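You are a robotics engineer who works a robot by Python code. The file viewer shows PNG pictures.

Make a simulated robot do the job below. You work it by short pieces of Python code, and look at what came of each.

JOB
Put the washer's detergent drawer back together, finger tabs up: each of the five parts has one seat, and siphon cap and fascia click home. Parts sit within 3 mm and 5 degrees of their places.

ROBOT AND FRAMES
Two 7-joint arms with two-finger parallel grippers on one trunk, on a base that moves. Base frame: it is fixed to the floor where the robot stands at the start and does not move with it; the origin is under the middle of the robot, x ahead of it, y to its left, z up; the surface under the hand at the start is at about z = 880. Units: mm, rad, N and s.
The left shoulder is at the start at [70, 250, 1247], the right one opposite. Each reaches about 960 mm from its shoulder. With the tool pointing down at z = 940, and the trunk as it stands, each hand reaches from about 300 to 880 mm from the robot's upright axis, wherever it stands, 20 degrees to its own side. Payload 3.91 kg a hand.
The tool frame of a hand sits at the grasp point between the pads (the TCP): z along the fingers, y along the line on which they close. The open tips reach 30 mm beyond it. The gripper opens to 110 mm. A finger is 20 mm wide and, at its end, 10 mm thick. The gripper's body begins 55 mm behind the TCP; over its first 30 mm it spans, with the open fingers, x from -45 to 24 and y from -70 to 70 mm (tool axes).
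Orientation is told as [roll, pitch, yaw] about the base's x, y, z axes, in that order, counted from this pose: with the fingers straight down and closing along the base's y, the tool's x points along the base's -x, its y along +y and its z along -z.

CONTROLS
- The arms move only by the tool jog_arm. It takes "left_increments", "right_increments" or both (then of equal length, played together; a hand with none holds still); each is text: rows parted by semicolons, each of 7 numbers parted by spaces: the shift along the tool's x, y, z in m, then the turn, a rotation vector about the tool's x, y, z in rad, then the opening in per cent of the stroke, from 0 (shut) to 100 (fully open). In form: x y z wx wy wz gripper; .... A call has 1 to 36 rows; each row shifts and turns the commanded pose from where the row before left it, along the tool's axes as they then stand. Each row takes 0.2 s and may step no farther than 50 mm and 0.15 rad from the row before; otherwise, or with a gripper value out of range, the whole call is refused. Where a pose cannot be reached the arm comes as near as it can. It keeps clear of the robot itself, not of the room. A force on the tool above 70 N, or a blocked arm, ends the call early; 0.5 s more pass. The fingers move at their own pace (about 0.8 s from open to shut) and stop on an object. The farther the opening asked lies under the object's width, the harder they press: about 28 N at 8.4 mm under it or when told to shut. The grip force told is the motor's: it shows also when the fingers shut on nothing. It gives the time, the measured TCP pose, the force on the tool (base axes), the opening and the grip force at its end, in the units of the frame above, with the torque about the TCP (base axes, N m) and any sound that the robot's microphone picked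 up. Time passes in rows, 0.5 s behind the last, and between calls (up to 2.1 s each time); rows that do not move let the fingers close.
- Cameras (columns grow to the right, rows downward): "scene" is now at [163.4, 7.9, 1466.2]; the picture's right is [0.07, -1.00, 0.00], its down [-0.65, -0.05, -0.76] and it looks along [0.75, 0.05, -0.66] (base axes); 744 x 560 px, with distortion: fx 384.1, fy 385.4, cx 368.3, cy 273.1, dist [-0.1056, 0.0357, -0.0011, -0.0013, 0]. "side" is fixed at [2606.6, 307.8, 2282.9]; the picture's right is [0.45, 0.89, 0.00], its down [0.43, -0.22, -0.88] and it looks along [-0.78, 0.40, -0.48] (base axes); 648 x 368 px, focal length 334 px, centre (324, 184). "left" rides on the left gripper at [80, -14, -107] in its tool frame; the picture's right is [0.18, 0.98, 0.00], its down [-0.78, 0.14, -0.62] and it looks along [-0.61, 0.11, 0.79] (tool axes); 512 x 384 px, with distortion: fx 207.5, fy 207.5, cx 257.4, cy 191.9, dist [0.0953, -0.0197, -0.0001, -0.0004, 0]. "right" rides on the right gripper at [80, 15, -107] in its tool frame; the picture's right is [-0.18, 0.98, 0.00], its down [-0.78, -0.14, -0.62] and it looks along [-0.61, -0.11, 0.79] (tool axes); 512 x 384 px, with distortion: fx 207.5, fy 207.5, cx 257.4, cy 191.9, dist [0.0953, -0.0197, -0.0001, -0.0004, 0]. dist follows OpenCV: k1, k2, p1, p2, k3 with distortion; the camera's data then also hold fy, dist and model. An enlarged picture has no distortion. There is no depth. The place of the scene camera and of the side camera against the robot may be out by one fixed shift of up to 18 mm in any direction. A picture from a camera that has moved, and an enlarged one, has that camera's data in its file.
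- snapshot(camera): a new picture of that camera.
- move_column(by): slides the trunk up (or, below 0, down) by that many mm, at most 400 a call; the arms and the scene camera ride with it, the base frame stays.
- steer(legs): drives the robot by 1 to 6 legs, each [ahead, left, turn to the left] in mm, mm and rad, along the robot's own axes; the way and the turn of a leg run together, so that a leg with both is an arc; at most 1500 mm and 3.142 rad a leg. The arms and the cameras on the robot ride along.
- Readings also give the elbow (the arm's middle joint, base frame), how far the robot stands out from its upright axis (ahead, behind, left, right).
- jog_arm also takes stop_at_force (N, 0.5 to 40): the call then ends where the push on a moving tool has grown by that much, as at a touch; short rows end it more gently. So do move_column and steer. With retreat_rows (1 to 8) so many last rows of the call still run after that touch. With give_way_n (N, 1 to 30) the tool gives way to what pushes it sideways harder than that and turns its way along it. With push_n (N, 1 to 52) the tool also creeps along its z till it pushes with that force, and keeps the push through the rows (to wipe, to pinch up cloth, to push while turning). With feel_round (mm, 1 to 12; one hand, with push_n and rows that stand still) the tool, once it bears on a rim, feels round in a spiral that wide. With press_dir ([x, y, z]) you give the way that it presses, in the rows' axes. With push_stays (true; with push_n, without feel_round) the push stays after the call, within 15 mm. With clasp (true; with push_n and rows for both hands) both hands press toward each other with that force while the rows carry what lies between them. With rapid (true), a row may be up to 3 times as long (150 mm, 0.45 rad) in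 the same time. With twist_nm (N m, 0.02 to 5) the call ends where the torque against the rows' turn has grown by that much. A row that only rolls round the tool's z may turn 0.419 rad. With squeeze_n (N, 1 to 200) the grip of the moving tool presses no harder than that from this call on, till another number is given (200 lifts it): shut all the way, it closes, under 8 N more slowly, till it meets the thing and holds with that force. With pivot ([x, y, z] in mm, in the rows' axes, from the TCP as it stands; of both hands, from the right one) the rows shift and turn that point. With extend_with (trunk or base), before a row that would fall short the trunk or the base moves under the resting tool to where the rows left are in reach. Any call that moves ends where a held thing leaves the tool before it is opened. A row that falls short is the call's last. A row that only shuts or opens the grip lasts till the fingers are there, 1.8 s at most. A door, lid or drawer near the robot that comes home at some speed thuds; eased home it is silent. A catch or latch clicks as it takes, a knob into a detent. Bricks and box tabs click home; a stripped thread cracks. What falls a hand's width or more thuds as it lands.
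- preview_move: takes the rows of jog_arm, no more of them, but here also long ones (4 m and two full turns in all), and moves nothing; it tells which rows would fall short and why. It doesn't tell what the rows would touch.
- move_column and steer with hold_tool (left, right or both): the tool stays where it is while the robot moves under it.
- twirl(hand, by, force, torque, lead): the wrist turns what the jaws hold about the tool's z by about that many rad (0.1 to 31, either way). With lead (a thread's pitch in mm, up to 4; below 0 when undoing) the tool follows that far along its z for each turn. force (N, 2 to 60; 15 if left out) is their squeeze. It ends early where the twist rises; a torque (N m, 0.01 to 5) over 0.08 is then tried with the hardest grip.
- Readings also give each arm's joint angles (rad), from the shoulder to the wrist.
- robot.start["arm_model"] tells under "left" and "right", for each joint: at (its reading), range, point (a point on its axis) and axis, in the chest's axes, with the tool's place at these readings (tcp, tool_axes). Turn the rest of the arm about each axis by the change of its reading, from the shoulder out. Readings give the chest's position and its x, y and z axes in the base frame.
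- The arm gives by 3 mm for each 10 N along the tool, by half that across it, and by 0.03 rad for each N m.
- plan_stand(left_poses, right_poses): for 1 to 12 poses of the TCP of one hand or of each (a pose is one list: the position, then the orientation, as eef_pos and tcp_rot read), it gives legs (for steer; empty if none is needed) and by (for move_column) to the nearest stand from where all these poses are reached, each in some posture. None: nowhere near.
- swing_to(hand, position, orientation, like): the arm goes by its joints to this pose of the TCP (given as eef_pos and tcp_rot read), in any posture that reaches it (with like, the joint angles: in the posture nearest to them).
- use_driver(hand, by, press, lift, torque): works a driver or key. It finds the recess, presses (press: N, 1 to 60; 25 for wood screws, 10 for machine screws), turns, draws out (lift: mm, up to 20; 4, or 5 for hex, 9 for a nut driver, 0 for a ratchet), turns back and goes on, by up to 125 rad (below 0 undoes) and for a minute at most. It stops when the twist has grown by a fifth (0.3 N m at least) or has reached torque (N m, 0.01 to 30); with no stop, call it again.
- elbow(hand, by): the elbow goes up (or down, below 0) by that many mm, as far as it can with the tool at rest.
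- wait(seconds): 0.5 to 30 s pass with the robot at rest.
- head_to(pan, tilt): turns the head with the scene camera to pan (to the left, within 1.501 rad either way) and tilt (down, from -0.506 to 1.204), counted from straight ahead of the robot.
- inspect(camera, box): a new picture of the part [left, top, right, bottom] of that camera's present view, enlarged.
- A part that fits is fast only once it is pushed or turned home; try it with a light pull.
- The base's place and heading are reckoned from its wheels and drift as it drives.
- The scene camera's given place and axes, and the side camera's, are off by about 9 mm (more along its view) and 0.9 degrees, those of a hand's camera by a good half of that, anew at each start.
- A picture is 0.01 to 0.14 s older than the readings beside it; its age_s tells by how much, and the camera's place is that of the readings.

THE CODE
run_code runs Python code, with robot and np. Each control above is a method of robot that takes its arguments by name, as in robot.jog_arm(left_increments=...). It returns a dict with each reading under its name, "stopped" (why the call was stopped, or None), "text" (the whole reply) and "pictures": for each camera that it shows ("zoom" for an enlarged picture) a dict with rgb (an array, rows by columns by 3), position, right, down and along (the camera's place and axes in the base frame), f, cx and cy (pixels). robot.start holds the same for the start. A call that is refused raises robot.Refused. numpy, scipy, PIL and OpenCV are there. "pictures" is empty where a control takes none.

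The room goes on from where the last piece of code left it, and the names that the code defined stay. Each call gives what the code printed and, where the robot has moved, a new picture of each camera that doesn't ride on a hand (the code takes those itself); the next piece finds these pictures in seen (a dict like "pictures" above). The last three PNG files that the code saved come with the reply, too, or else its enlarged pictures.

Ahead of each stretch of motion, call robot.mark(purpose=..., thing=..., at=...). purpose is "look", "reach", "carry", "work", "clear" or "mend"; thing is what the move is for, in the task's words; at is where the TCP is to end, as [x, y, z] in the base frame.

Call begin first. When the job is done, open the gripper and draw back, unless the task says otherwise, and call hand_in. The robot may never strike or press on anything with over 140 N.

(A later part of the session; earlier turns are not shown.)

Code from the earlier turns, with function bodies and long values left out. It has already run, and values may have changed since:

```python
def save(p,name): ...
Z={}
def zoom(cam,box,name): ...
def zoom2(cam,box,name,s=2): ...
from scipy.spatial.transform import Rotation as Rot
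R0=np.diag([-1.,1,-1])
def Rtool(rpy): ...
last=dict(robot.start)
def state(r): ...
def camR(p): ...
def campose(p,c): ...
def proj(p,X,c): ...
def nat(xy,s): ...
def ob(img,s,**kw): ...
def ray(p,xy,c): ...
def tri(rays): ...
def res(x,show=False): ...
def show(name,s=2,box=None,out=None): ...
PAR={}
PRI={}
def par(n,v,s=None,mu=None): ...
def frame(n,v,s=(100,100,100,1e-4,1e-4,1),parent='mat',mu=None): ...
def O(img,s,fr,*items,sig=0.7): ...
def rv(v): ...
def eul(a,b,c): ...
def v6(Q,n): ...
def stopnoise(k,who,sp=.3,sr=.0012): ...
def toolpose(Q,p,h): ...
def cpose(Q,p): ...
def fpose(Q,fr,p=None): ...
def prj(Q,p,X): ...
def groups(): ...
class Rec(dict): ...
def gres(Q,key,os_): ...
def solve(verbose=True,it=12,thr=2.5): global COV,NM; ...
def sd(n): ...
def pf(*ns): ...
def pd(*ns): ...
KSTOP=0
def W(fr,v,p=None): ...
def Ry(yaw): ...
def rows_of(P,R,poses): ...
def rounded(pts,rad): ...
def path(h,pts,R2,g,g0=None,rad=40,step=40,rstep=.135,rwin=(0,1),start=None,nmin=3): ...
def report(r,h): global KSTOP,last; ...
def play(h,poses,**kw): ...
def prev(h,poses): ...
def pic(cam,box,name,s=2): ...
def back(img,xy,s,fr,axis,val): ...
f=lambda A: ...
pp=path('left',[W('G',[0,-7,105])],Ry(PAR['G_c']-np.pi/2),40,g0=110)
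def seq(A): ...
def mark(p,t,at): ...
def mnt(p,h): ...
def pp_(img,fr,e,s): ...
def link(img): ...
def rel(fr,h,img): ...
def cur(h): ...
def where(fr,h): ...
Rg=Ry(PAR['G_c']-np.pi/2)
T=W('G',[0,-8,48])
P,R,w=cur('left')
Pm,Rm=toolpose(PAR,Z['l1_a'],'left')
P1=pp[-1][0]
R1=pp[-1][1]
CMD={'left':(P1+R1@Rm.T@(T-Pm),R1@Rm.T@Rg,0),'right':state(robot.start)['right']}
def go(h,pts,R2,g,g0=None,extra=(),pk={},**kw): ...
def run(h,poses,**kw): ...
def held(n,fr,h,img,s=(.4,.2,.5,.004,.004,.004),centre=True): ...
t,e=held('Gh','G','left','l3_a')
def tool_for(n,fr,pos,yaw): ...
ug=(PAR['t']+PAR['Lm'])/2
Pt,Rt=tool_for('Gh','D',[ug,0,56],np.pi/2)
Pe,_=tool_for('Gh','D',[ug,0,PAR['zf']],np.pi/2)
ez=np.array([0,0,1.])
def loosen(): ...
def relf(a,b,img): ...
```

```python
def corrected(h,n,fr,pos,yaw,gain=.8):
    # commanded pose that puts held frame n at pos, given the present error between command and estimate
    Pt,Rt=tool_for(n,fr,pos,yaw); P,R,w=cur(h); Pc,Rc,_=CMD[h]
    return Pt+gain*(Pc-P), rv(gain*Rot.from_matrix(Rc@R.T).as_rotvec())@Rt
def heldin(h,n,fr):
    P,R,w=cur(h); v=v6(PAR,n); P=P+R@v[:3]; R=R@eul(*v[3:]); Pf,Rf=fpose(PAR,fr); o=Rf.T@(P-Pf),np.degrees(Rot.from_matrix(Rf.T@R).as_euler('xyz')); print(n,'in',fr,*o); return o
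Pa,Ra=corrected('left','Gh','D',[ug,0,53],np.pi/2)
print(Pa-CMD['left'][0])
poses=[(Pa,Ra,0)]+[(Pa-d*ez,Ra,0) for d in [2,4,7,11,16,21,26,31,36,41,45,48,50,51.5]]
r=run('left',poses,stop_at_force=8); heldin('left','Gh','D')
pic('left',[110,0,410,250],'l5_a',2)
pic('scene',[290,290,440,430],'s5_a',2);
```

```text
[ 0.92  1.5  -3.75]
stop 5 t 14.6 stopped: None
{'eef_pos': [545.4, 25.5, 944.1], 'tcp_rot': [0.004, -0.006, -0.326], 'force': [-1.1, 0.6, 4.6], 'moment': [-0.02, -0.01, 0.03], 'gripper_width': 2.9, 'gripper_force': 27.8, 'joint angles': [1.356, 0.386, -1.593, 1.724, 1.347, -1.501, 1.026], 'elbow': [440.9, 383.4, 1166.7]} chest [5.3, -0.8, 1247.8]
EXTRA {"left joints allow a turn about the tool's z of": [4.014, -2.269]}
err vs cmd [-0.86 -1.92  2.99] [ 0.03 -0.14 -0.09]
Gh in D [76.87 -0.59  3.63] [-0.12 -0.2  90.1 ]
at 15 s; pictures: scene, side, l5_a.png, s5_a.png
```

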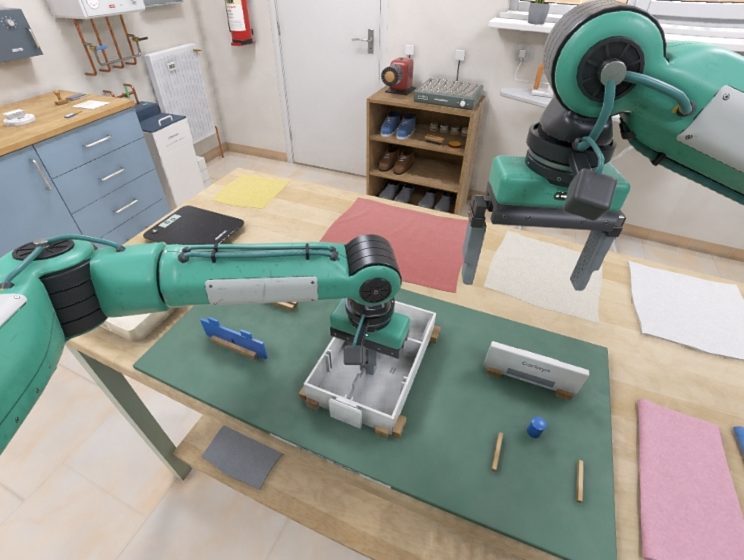

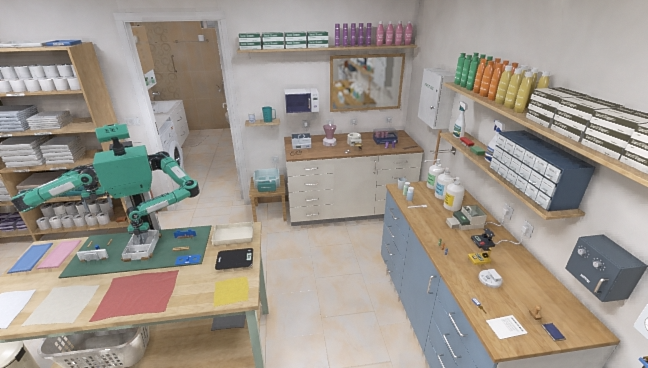

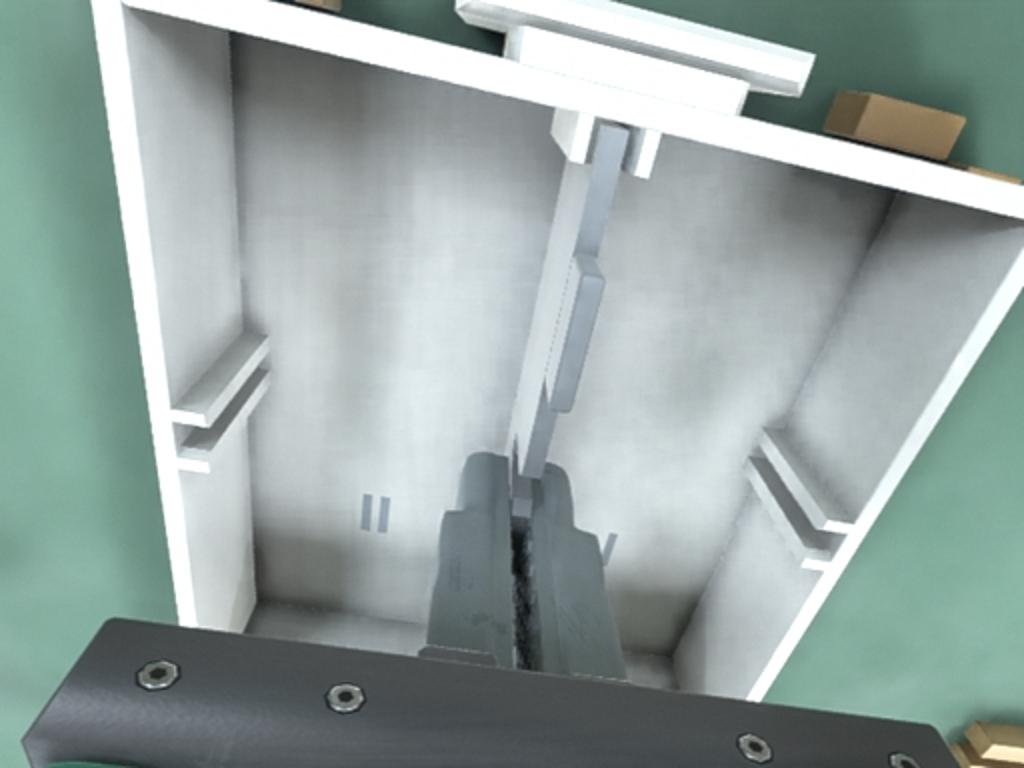

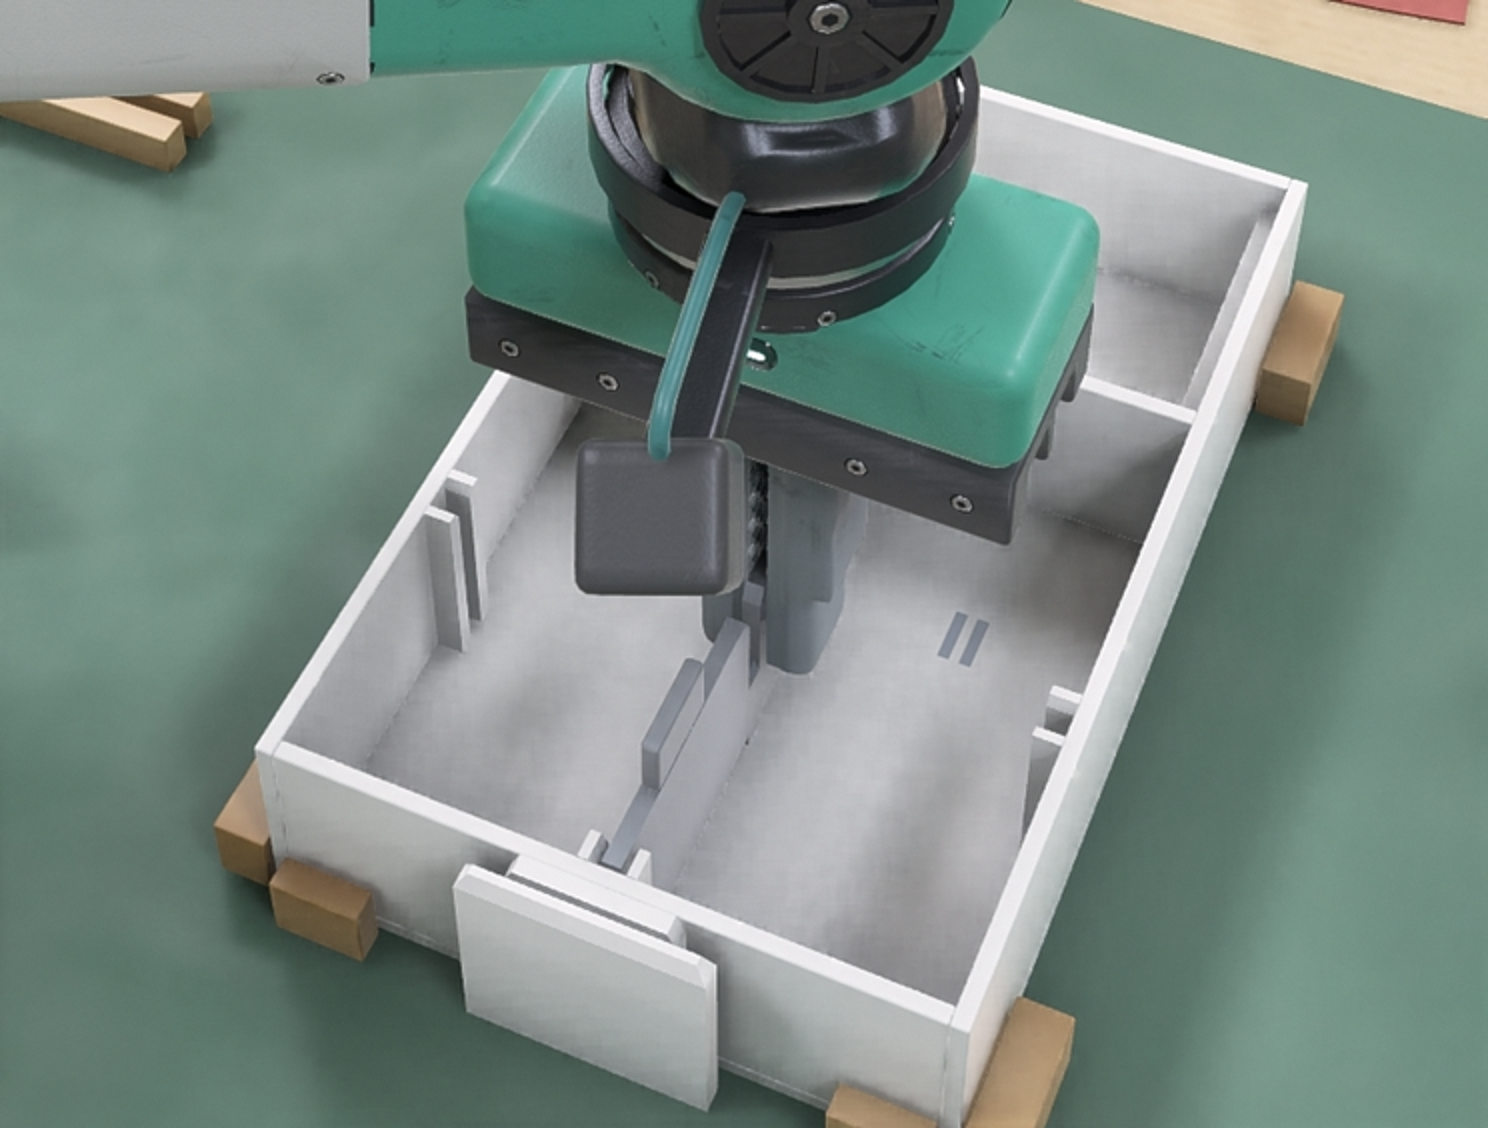

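```python
P,R,_=CMD['left']
mark('clear','grey divider',P+70*ez)
run('left',[(P,R,24)])
Tb_=W('B',[0,17,47.5]); Rb=Ry(PAR['B_c']-np.pi/2)
mark('reach','blue divider',Tb_)
go('left',[P+85*ez,Tb_+85*ez,Tb_+48*ez],Rb,28,g0=24,pk=dict(rwin=(.17,.92),step=32,rad=30))
where('B','left')
pic('left',[90,0,430,250],'l7_a',3)
pic('scene',[185,280,305,380],'s7_a',2)
pic('scene',[290,290,440,430],'s7_b',2);
```

```text
stop 6 t 15.6 stopped: None
{'eef_pos': [545.6, 25.4, 944.3], 'tcp_rot': [0.004, -0.004, -0.326], 'force': [-0.4, 0.5, -0.2], 'mean force': [0.24, 0.25, -0.06], 'moment': [0.03, 0.0, 0.01], 'gripper_width': 24.5, 'gripper_force': 0.1, 'joint angles': [1.356, 0.384, -1.592, 1.724, 1.349, -1.503, 1.025], 'elbow': [440.5, 379.2, 1166.2]} chest [5.6, -0.8, 1247.7]
EXTRA {'left_mean force': [0.24, 0.25, -0.06], 'right_mean force': [0.06, 0.3, -0.52], "left joints allow a turn about the tool's z of": [4.014, -2.269]}
err vs cmd [-0.66 -2.02  3.19] [ 0.07 -0.03 -0.09]
stop 7 t 20.0 stopped: None
{'eef_pos': [592.2, 291.7, 987.5], 'tcp_rot': [0.001, 0.002, -1.896], 'force': [0.2, 0.7, 0.5], 'moment': [0.0, 0.03, 0.02], 'gripper_width': 27.3, 'gripper_force': 0.0, 'joint angles': [1.438, 0.911, -1.564, 1.758, 1.468, -1.489, -1.047], 'elbow': [328.7, 553.0, 1209.1]} chest [6.2, 0.6, 1246.2]
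EXTRA {"left joints allow a turn about the tool's z of": [1.92, -4.014]}
err vs cmd [-1.17 -0.85  0.7 ] [ 0.09 -0.09  0.07]
tool in B [-0.9  15.81 96.2 ] [  0.13   0.11 -89.93]
at 20 s; pictures: scene, side, l7_a.png, s7_a.png, s7_b.png
```

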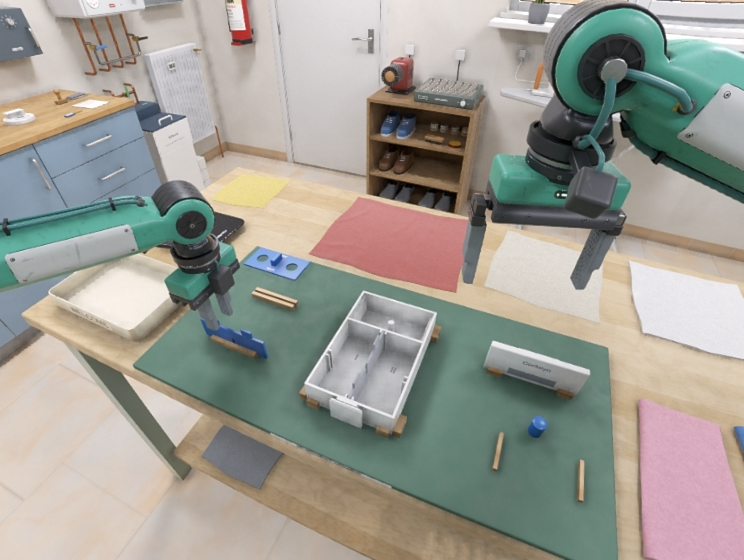

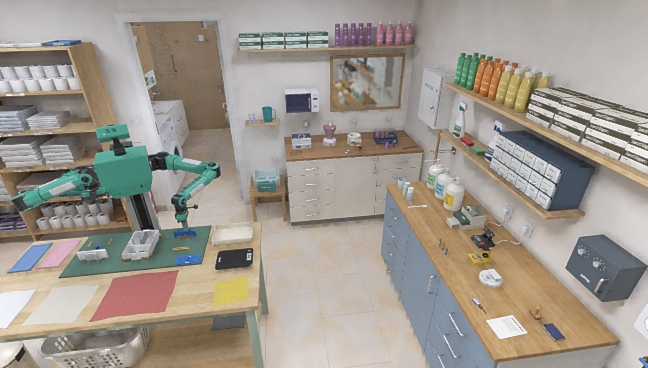

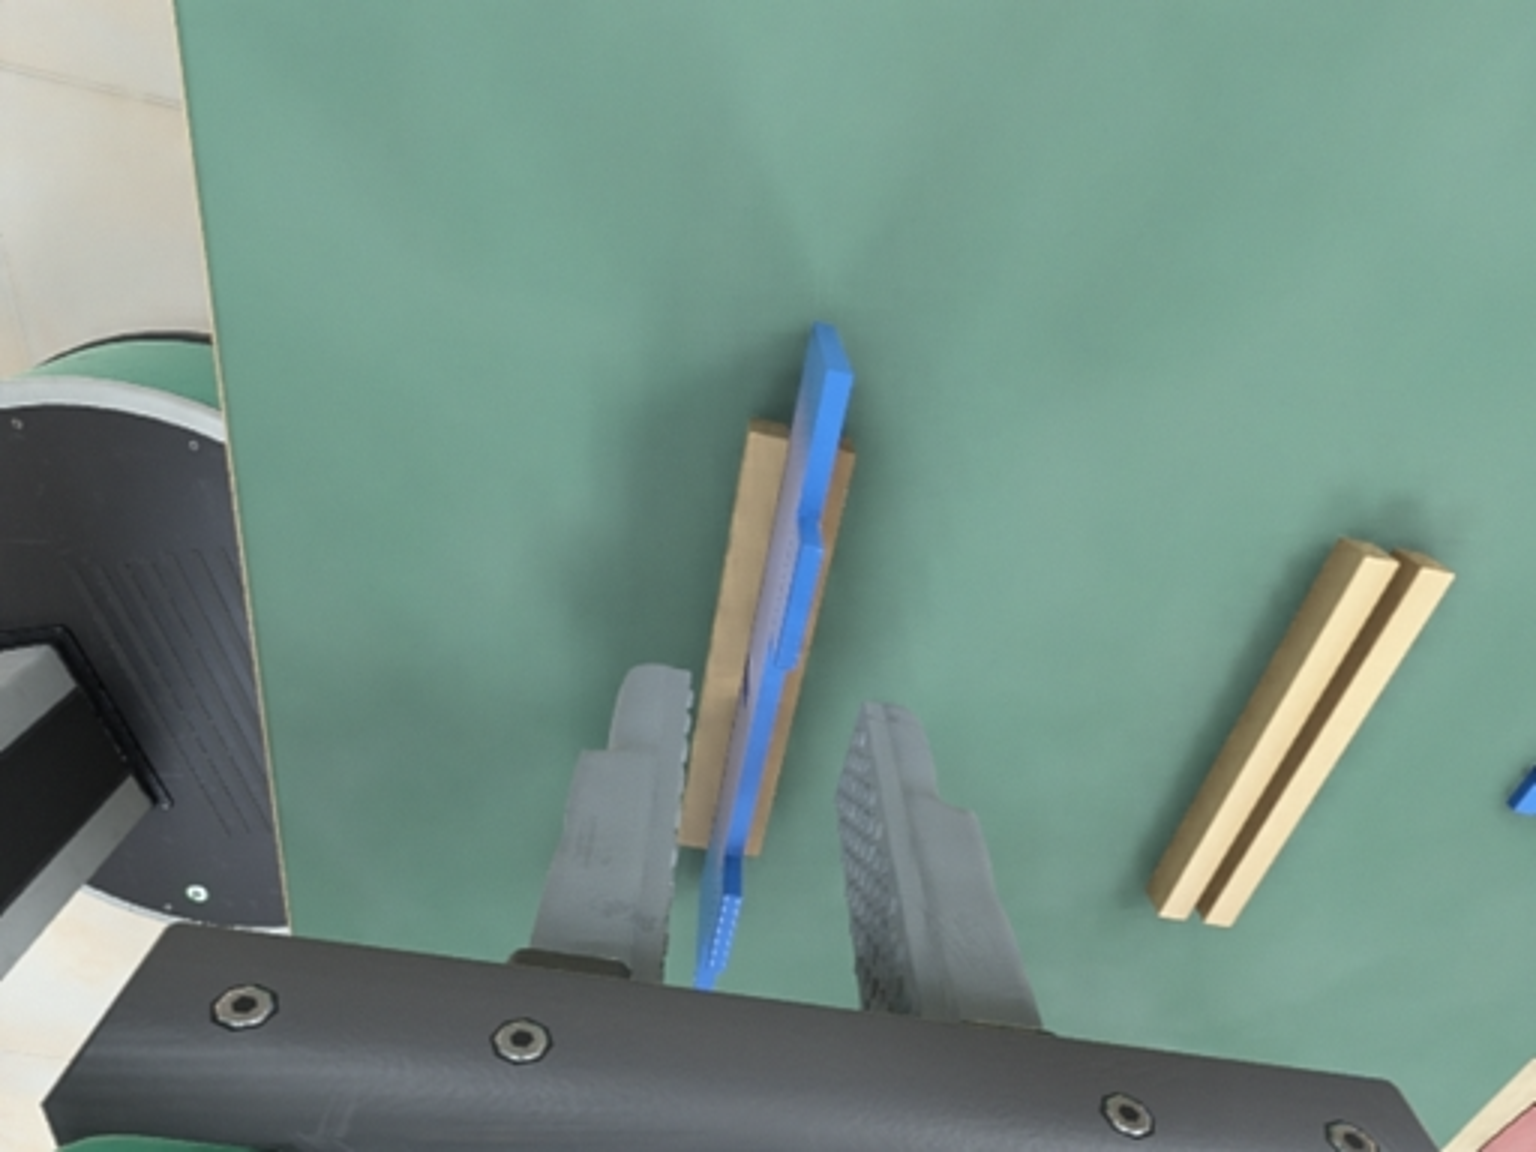

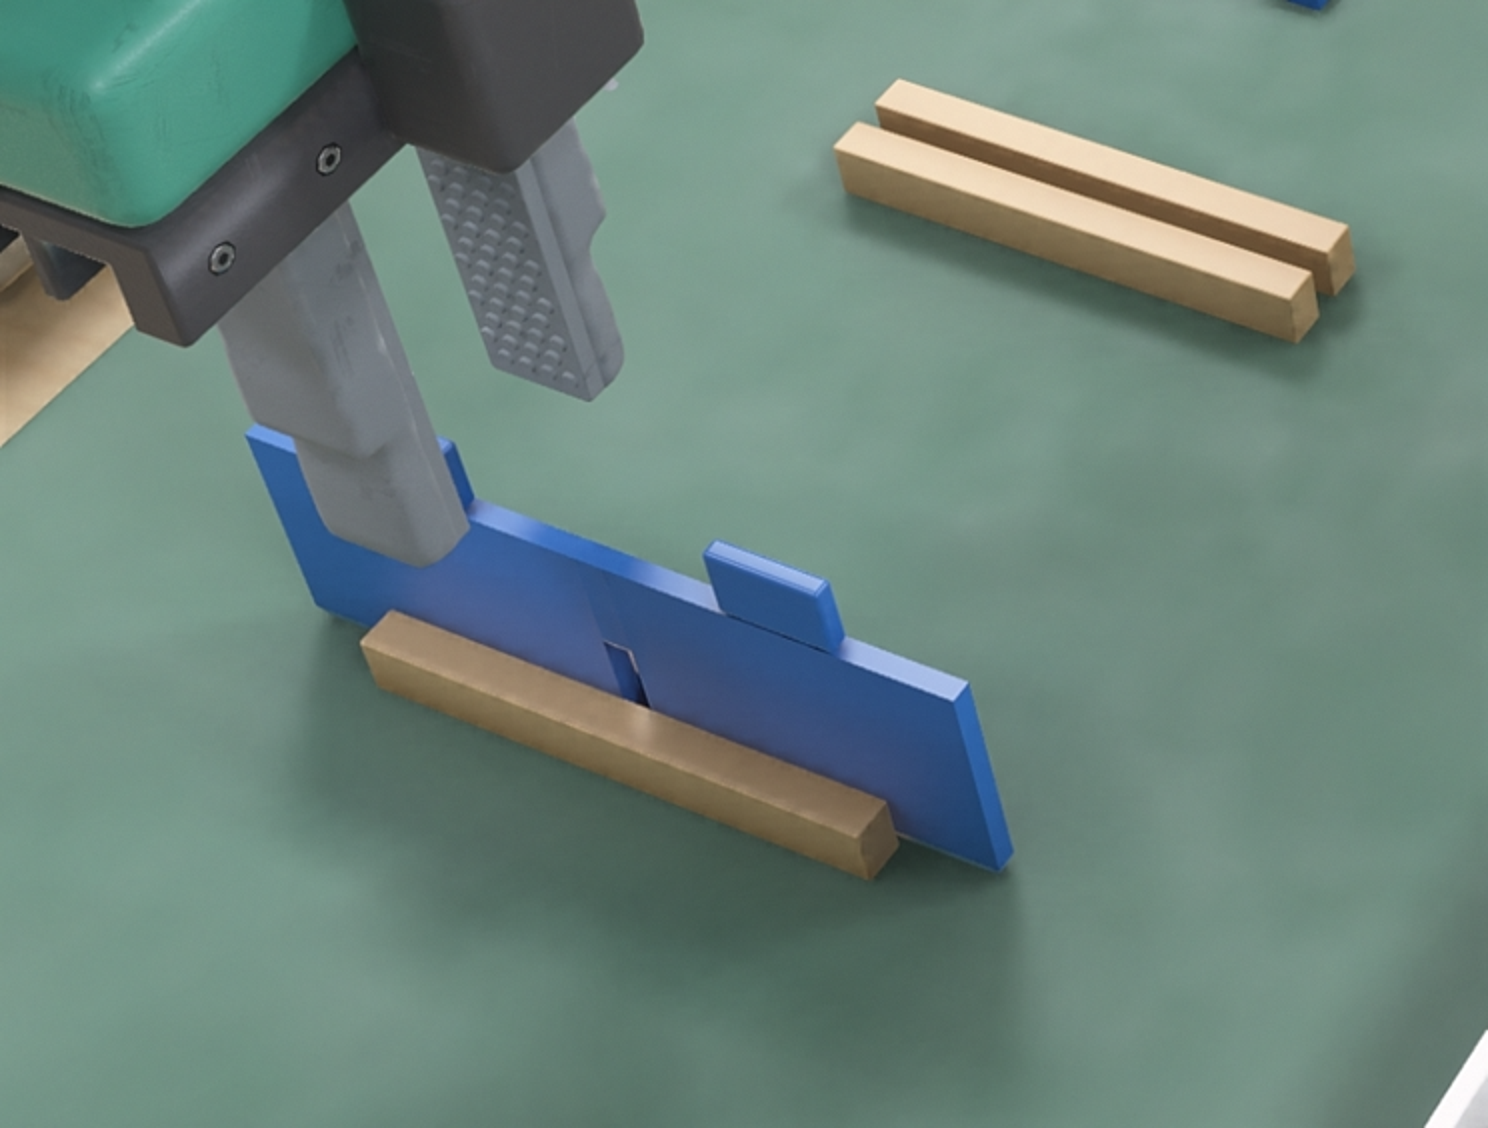

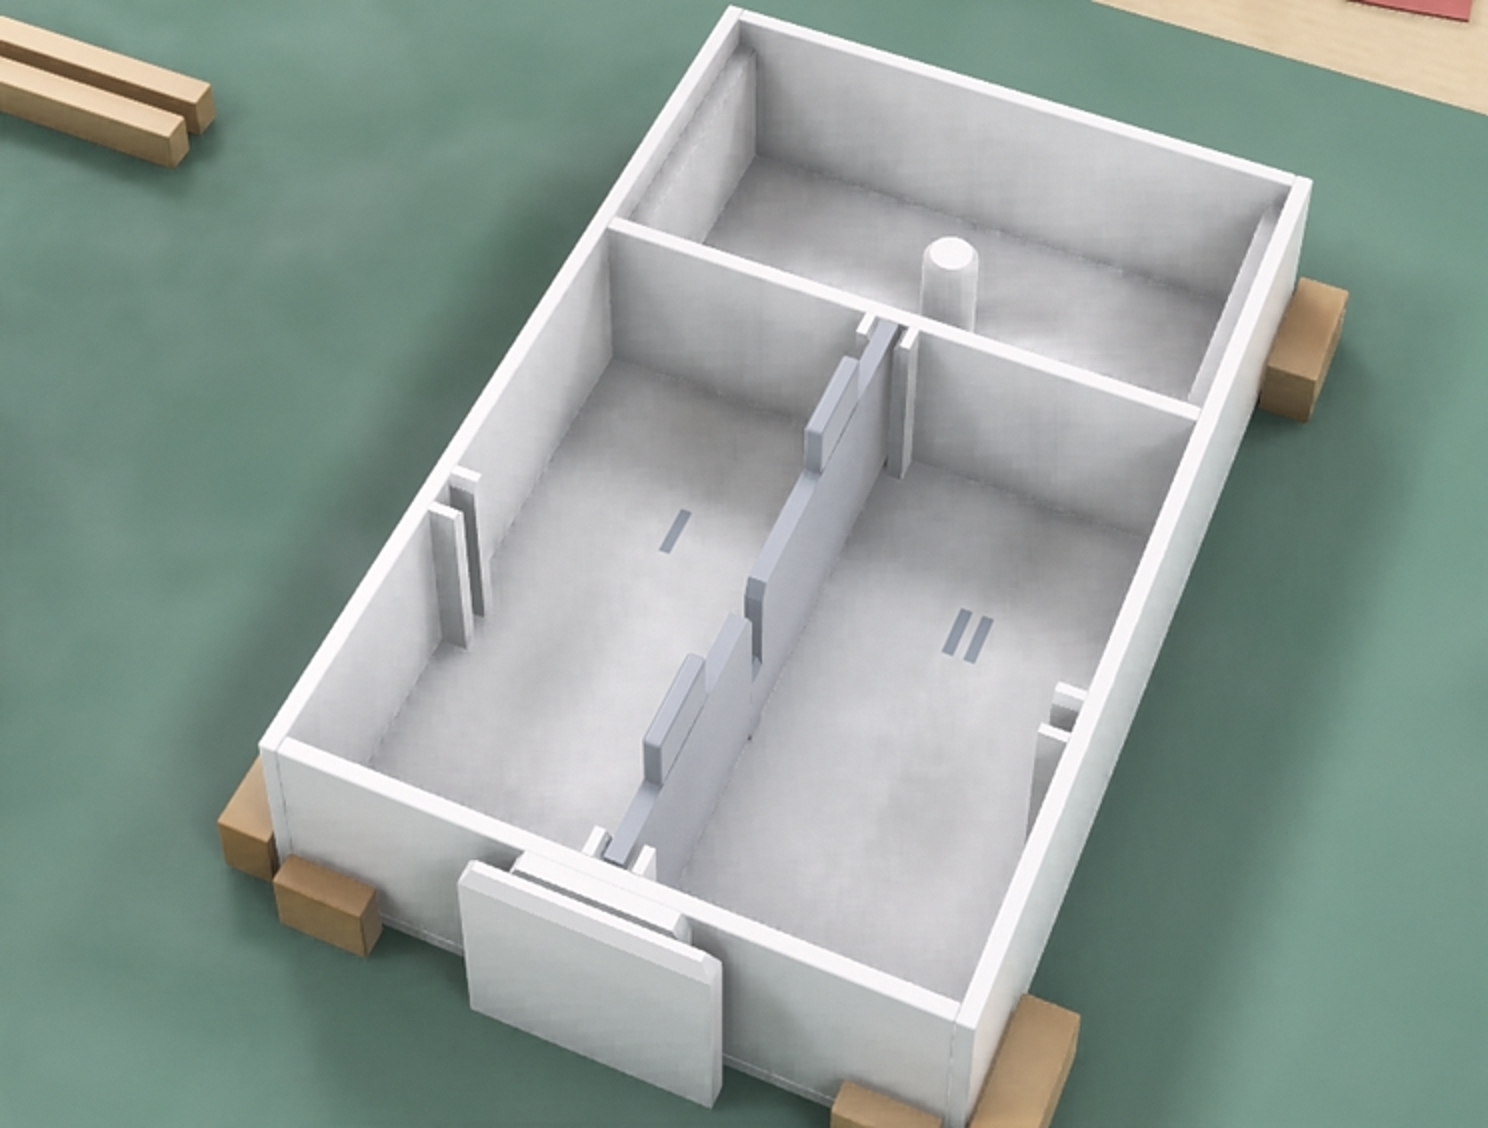

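```python
link('l7_a');link('s7_a');loosen()
O('l7_a',3,'B','-bt,bl,bh',(828,369),'bt,bl,bh',(853,375),'-bt,bl,bz',(816,321),sig=.5)
O('s7_a',2,'B','-bt,bl,bh',(245,435),'bt,bl,bh',(257,422),'-bt,-bl,bh',(955,702),'bt,-bl,bh',(969,682),'-bt,bs1,bsz',(602,640),'-bt,bs2,bsz',(629,650))
O('s7_a',2,'left','fa,w/2+fd,fz',(494,365),'-fa,w/2+fd,fz',(590,402),'-sx,-s2,sz',(222,258),'-sx,-s1,sz',(329,159),sig=1)
O('s7_b',2,'D','0,W,H',(259,745),'0,-W,H',(974,1029),'L,-W,H',(1311,180),'L,W,H',(731,5),'Iu,Iv,zf',(675,531),'Iu,IIa,zf',(957,632),'Iu,IIb,zf',(978,639),'tu,tv,tz',(951,253))
solve(); pf('B','D','ntleft7'); where('B','left')
P,R,_=cur('left'); Pc,Rc,_=CMD['left']
Tb_=W('B',[0,17,48.5])+.7*(Pc-P)
go('left',[Tb_],Rc,22,g0=28,pk=dict(step=20),extra=[(Tb_,Rc,22),(Tb_,Rc,0)]); where('B','left')
pic('left',[110,0,410,250],'l8_a',3)
pic('scene',[185,280,305,380],'s8_a',2);
```

```text
rms 0.623959227464572
  out ('s_front', 'D') Tf+Tc,-Tw+Tc,Tt [ 2.67 -1.28]
  out ('s_front', 'D') t+rd,g+rt,Hr [-1.91 -0.39]
  out ('s7_a', 'B') bt,bl,bh [ 1.89 -1.57]
B [588.14 276.64   0.  ] [ -0.     0.01 -18.69] +- [0.25 0.22 0.01] [0.01 0.16 0.07]
D [465.89  53.39   0.  ] [  0.    -0.   -18.69] +- [0.24 0.23 0.01] [0.01 0.01 0.05]
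ntleft7 [-0.31  0.06 -0.13] [0.02 0.04 0.01] +- [0.24 0.24 0.28] [0.06 0.06 0.06]
tool in B [-1.31 15.53 96.03] [  0.02   0.12 -89.93]
stop 8 t 21.5 stopped: None
{'eef_pos': [594.3, 293.2, 940.0], 'tcp_rot': [0.0, 0.001, -1.896], 'force': [-0.7, 0.3, -0.5], 'mean force': [0.17, -0.17, -0.08], 'moment': [0.02, -0.02, 0.02], 'gripper_width': 3.5, 'gripper_force': 27.7, 'joint angles': [1.365, 0.894, -1.583, 1.719, 1.412, -1.419, -1.058], 'elbow': [330.2, 548.7, 1189.1]} chest [6.3, 0.5, 1246.2]
EXTRA {'left_mean force': [0.17, -0.17, -0.08], 'right_mean force': [0.3, -0.14, -0.21], "left joints allow a turn about the tool's z of": [1.92, -4.014]}
err vs cmd [-0.33 -0.09  0.56] [ 0.05 -0.02  0.07]
tool in B [ 0.52 17.67 48.66] [  0.01   0.06 -89.94]
at 22 s; pictures: scene, side, l8_a.png, s8_a.png
```

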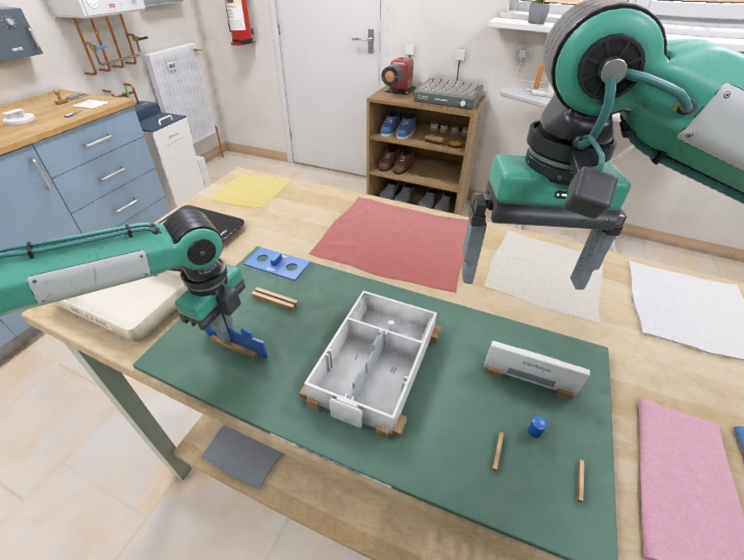

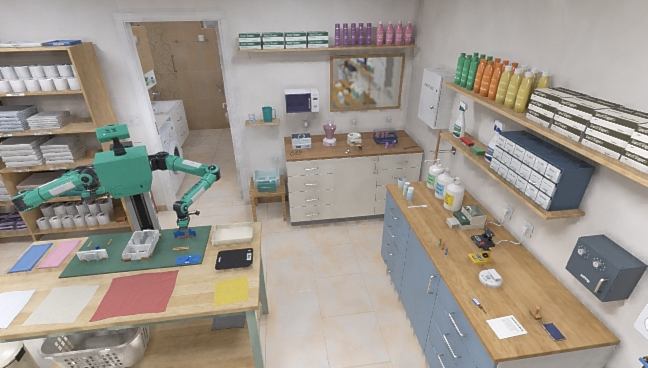

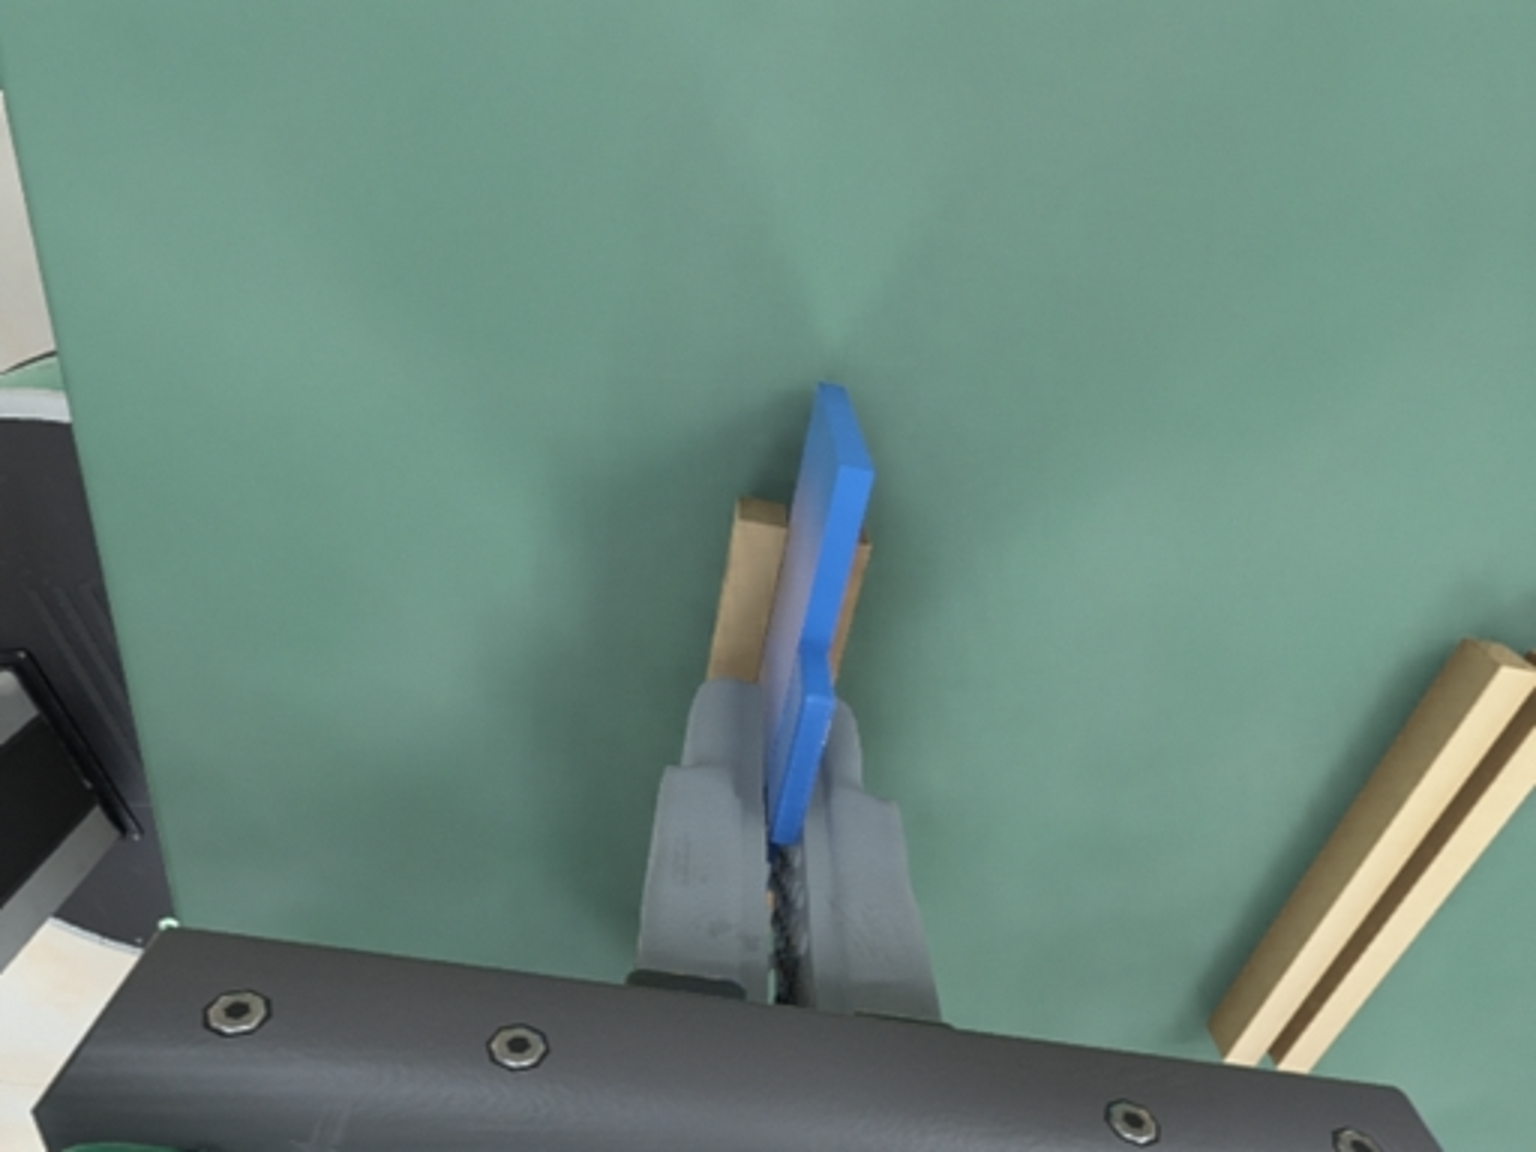

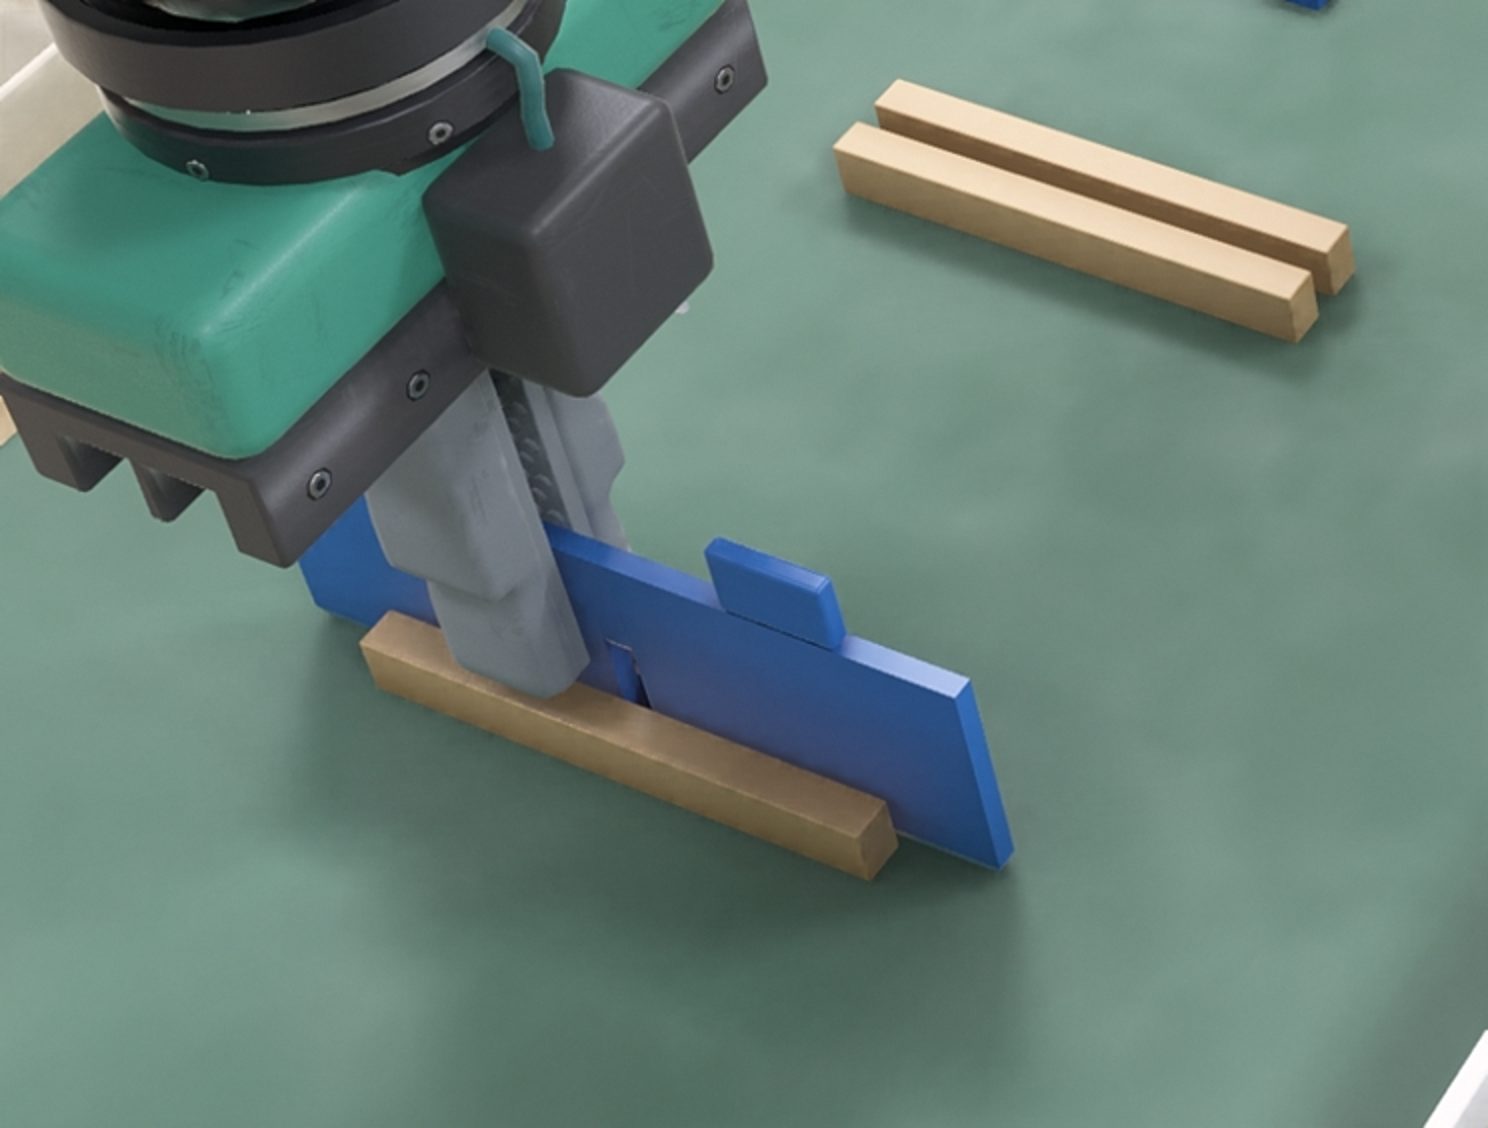

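```python
link('l8_a');link('s8_a');loosen()
O('s8_a',2,'left','-sx,-s2,sz',(320,484),'-sx,-s1,sz',(419,385),'-sx,s2,sz',(725,78),sig=1)
t,e=held('Bh','B','left','l8_a')
frame('Bh',[t[0],0,t[2],e[0],0,np.pi/2],(.5,.3,.5,.004,.004,.004),parent='left')
O('l8_a',3,'Bh','-bt,bl,bh',(838,463),'bt,bl,bh',(874,470),'-bt,bl,bz',(819,381),'bt,bl,bz',(845,386),sig=.5)
O('s8_a',2,'Bh','-bt,-bl,bh',(957,699),'bt,-bl,bh',(971,679),'-bt,bs1,bsz',(604,638),'-bt,bs2,bsz',(631,648),'-bt,-bl,bz',(1002,869),'-bt,bl,bz',(315,602))
solve(); pf('Bh')
Pt,Rt=tool_for('Bh','D',[PAR['uc'],0,56],0); Pe,_=tool_for('Bh','D',[PAR['uc'],0,PAR['zf']],0)
mark('carry','blue divider',Pe)
go('left',[CMD['left'][0]+88*ez,Pt+32*ez,Pt],Rt,0,pk=dict(step=32,rad=30))
heldin('left','Bh','D')
pic('left',[90,0,430,250],'l9_a',3)
pic('scene',[290,290,440,430],'s9_a',2);
```

```text
[-17.71  -0.55  48.64] [179.94  -0.01  90.06]
rms 0.6141629008019017
  out ('s_front', 'D') Tf+Tc,-Tw+Tc,Tt [ 2.66 -1.28]
  out ('s_front', 'D') t+rd,g+rt,Hr [-1.92 -0.39]
  out ('s7_a', 'B') bt,bl,bh [ 1.97 -1.74]
Bh [-16.94  -0.02  48.55] [179.91  -0.01  89.91] +- [0.15 0.16 0.35] [0.12 0.15 0.1 ]
stop 9 t 25.0 stopped: None
{'eef_pos': [536.6, 45.8, 996.9], 'tcp_rot': [0.0, 0.002, -1.896], 'force': [0.1, 0.2, -0.5], 'moment': [0.0, 0.02, -0.01], 'gripper_width': 3.5, 'gripper_force': 28.0, 'joint angles': [1.447, 0.445, -1.571, 1.81, 1.445, -1.546, -0.531], 'elbow': [437.8, 399.2, 1199.7]} chest [5.3, -1.3, 1247.4]
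EXTRA {"left joints allow a turn about the tool's z of": [2.443, -3.491]}
err vs cmd [-0.09 -1.49  1.03] [0.03 0.01 0.15]
Bh in D [69.46 -1.42 57.02] [0.03 0.01 0.15]
at 25 s; pictures: scene, side, l9_a.png, s9_a.png
```

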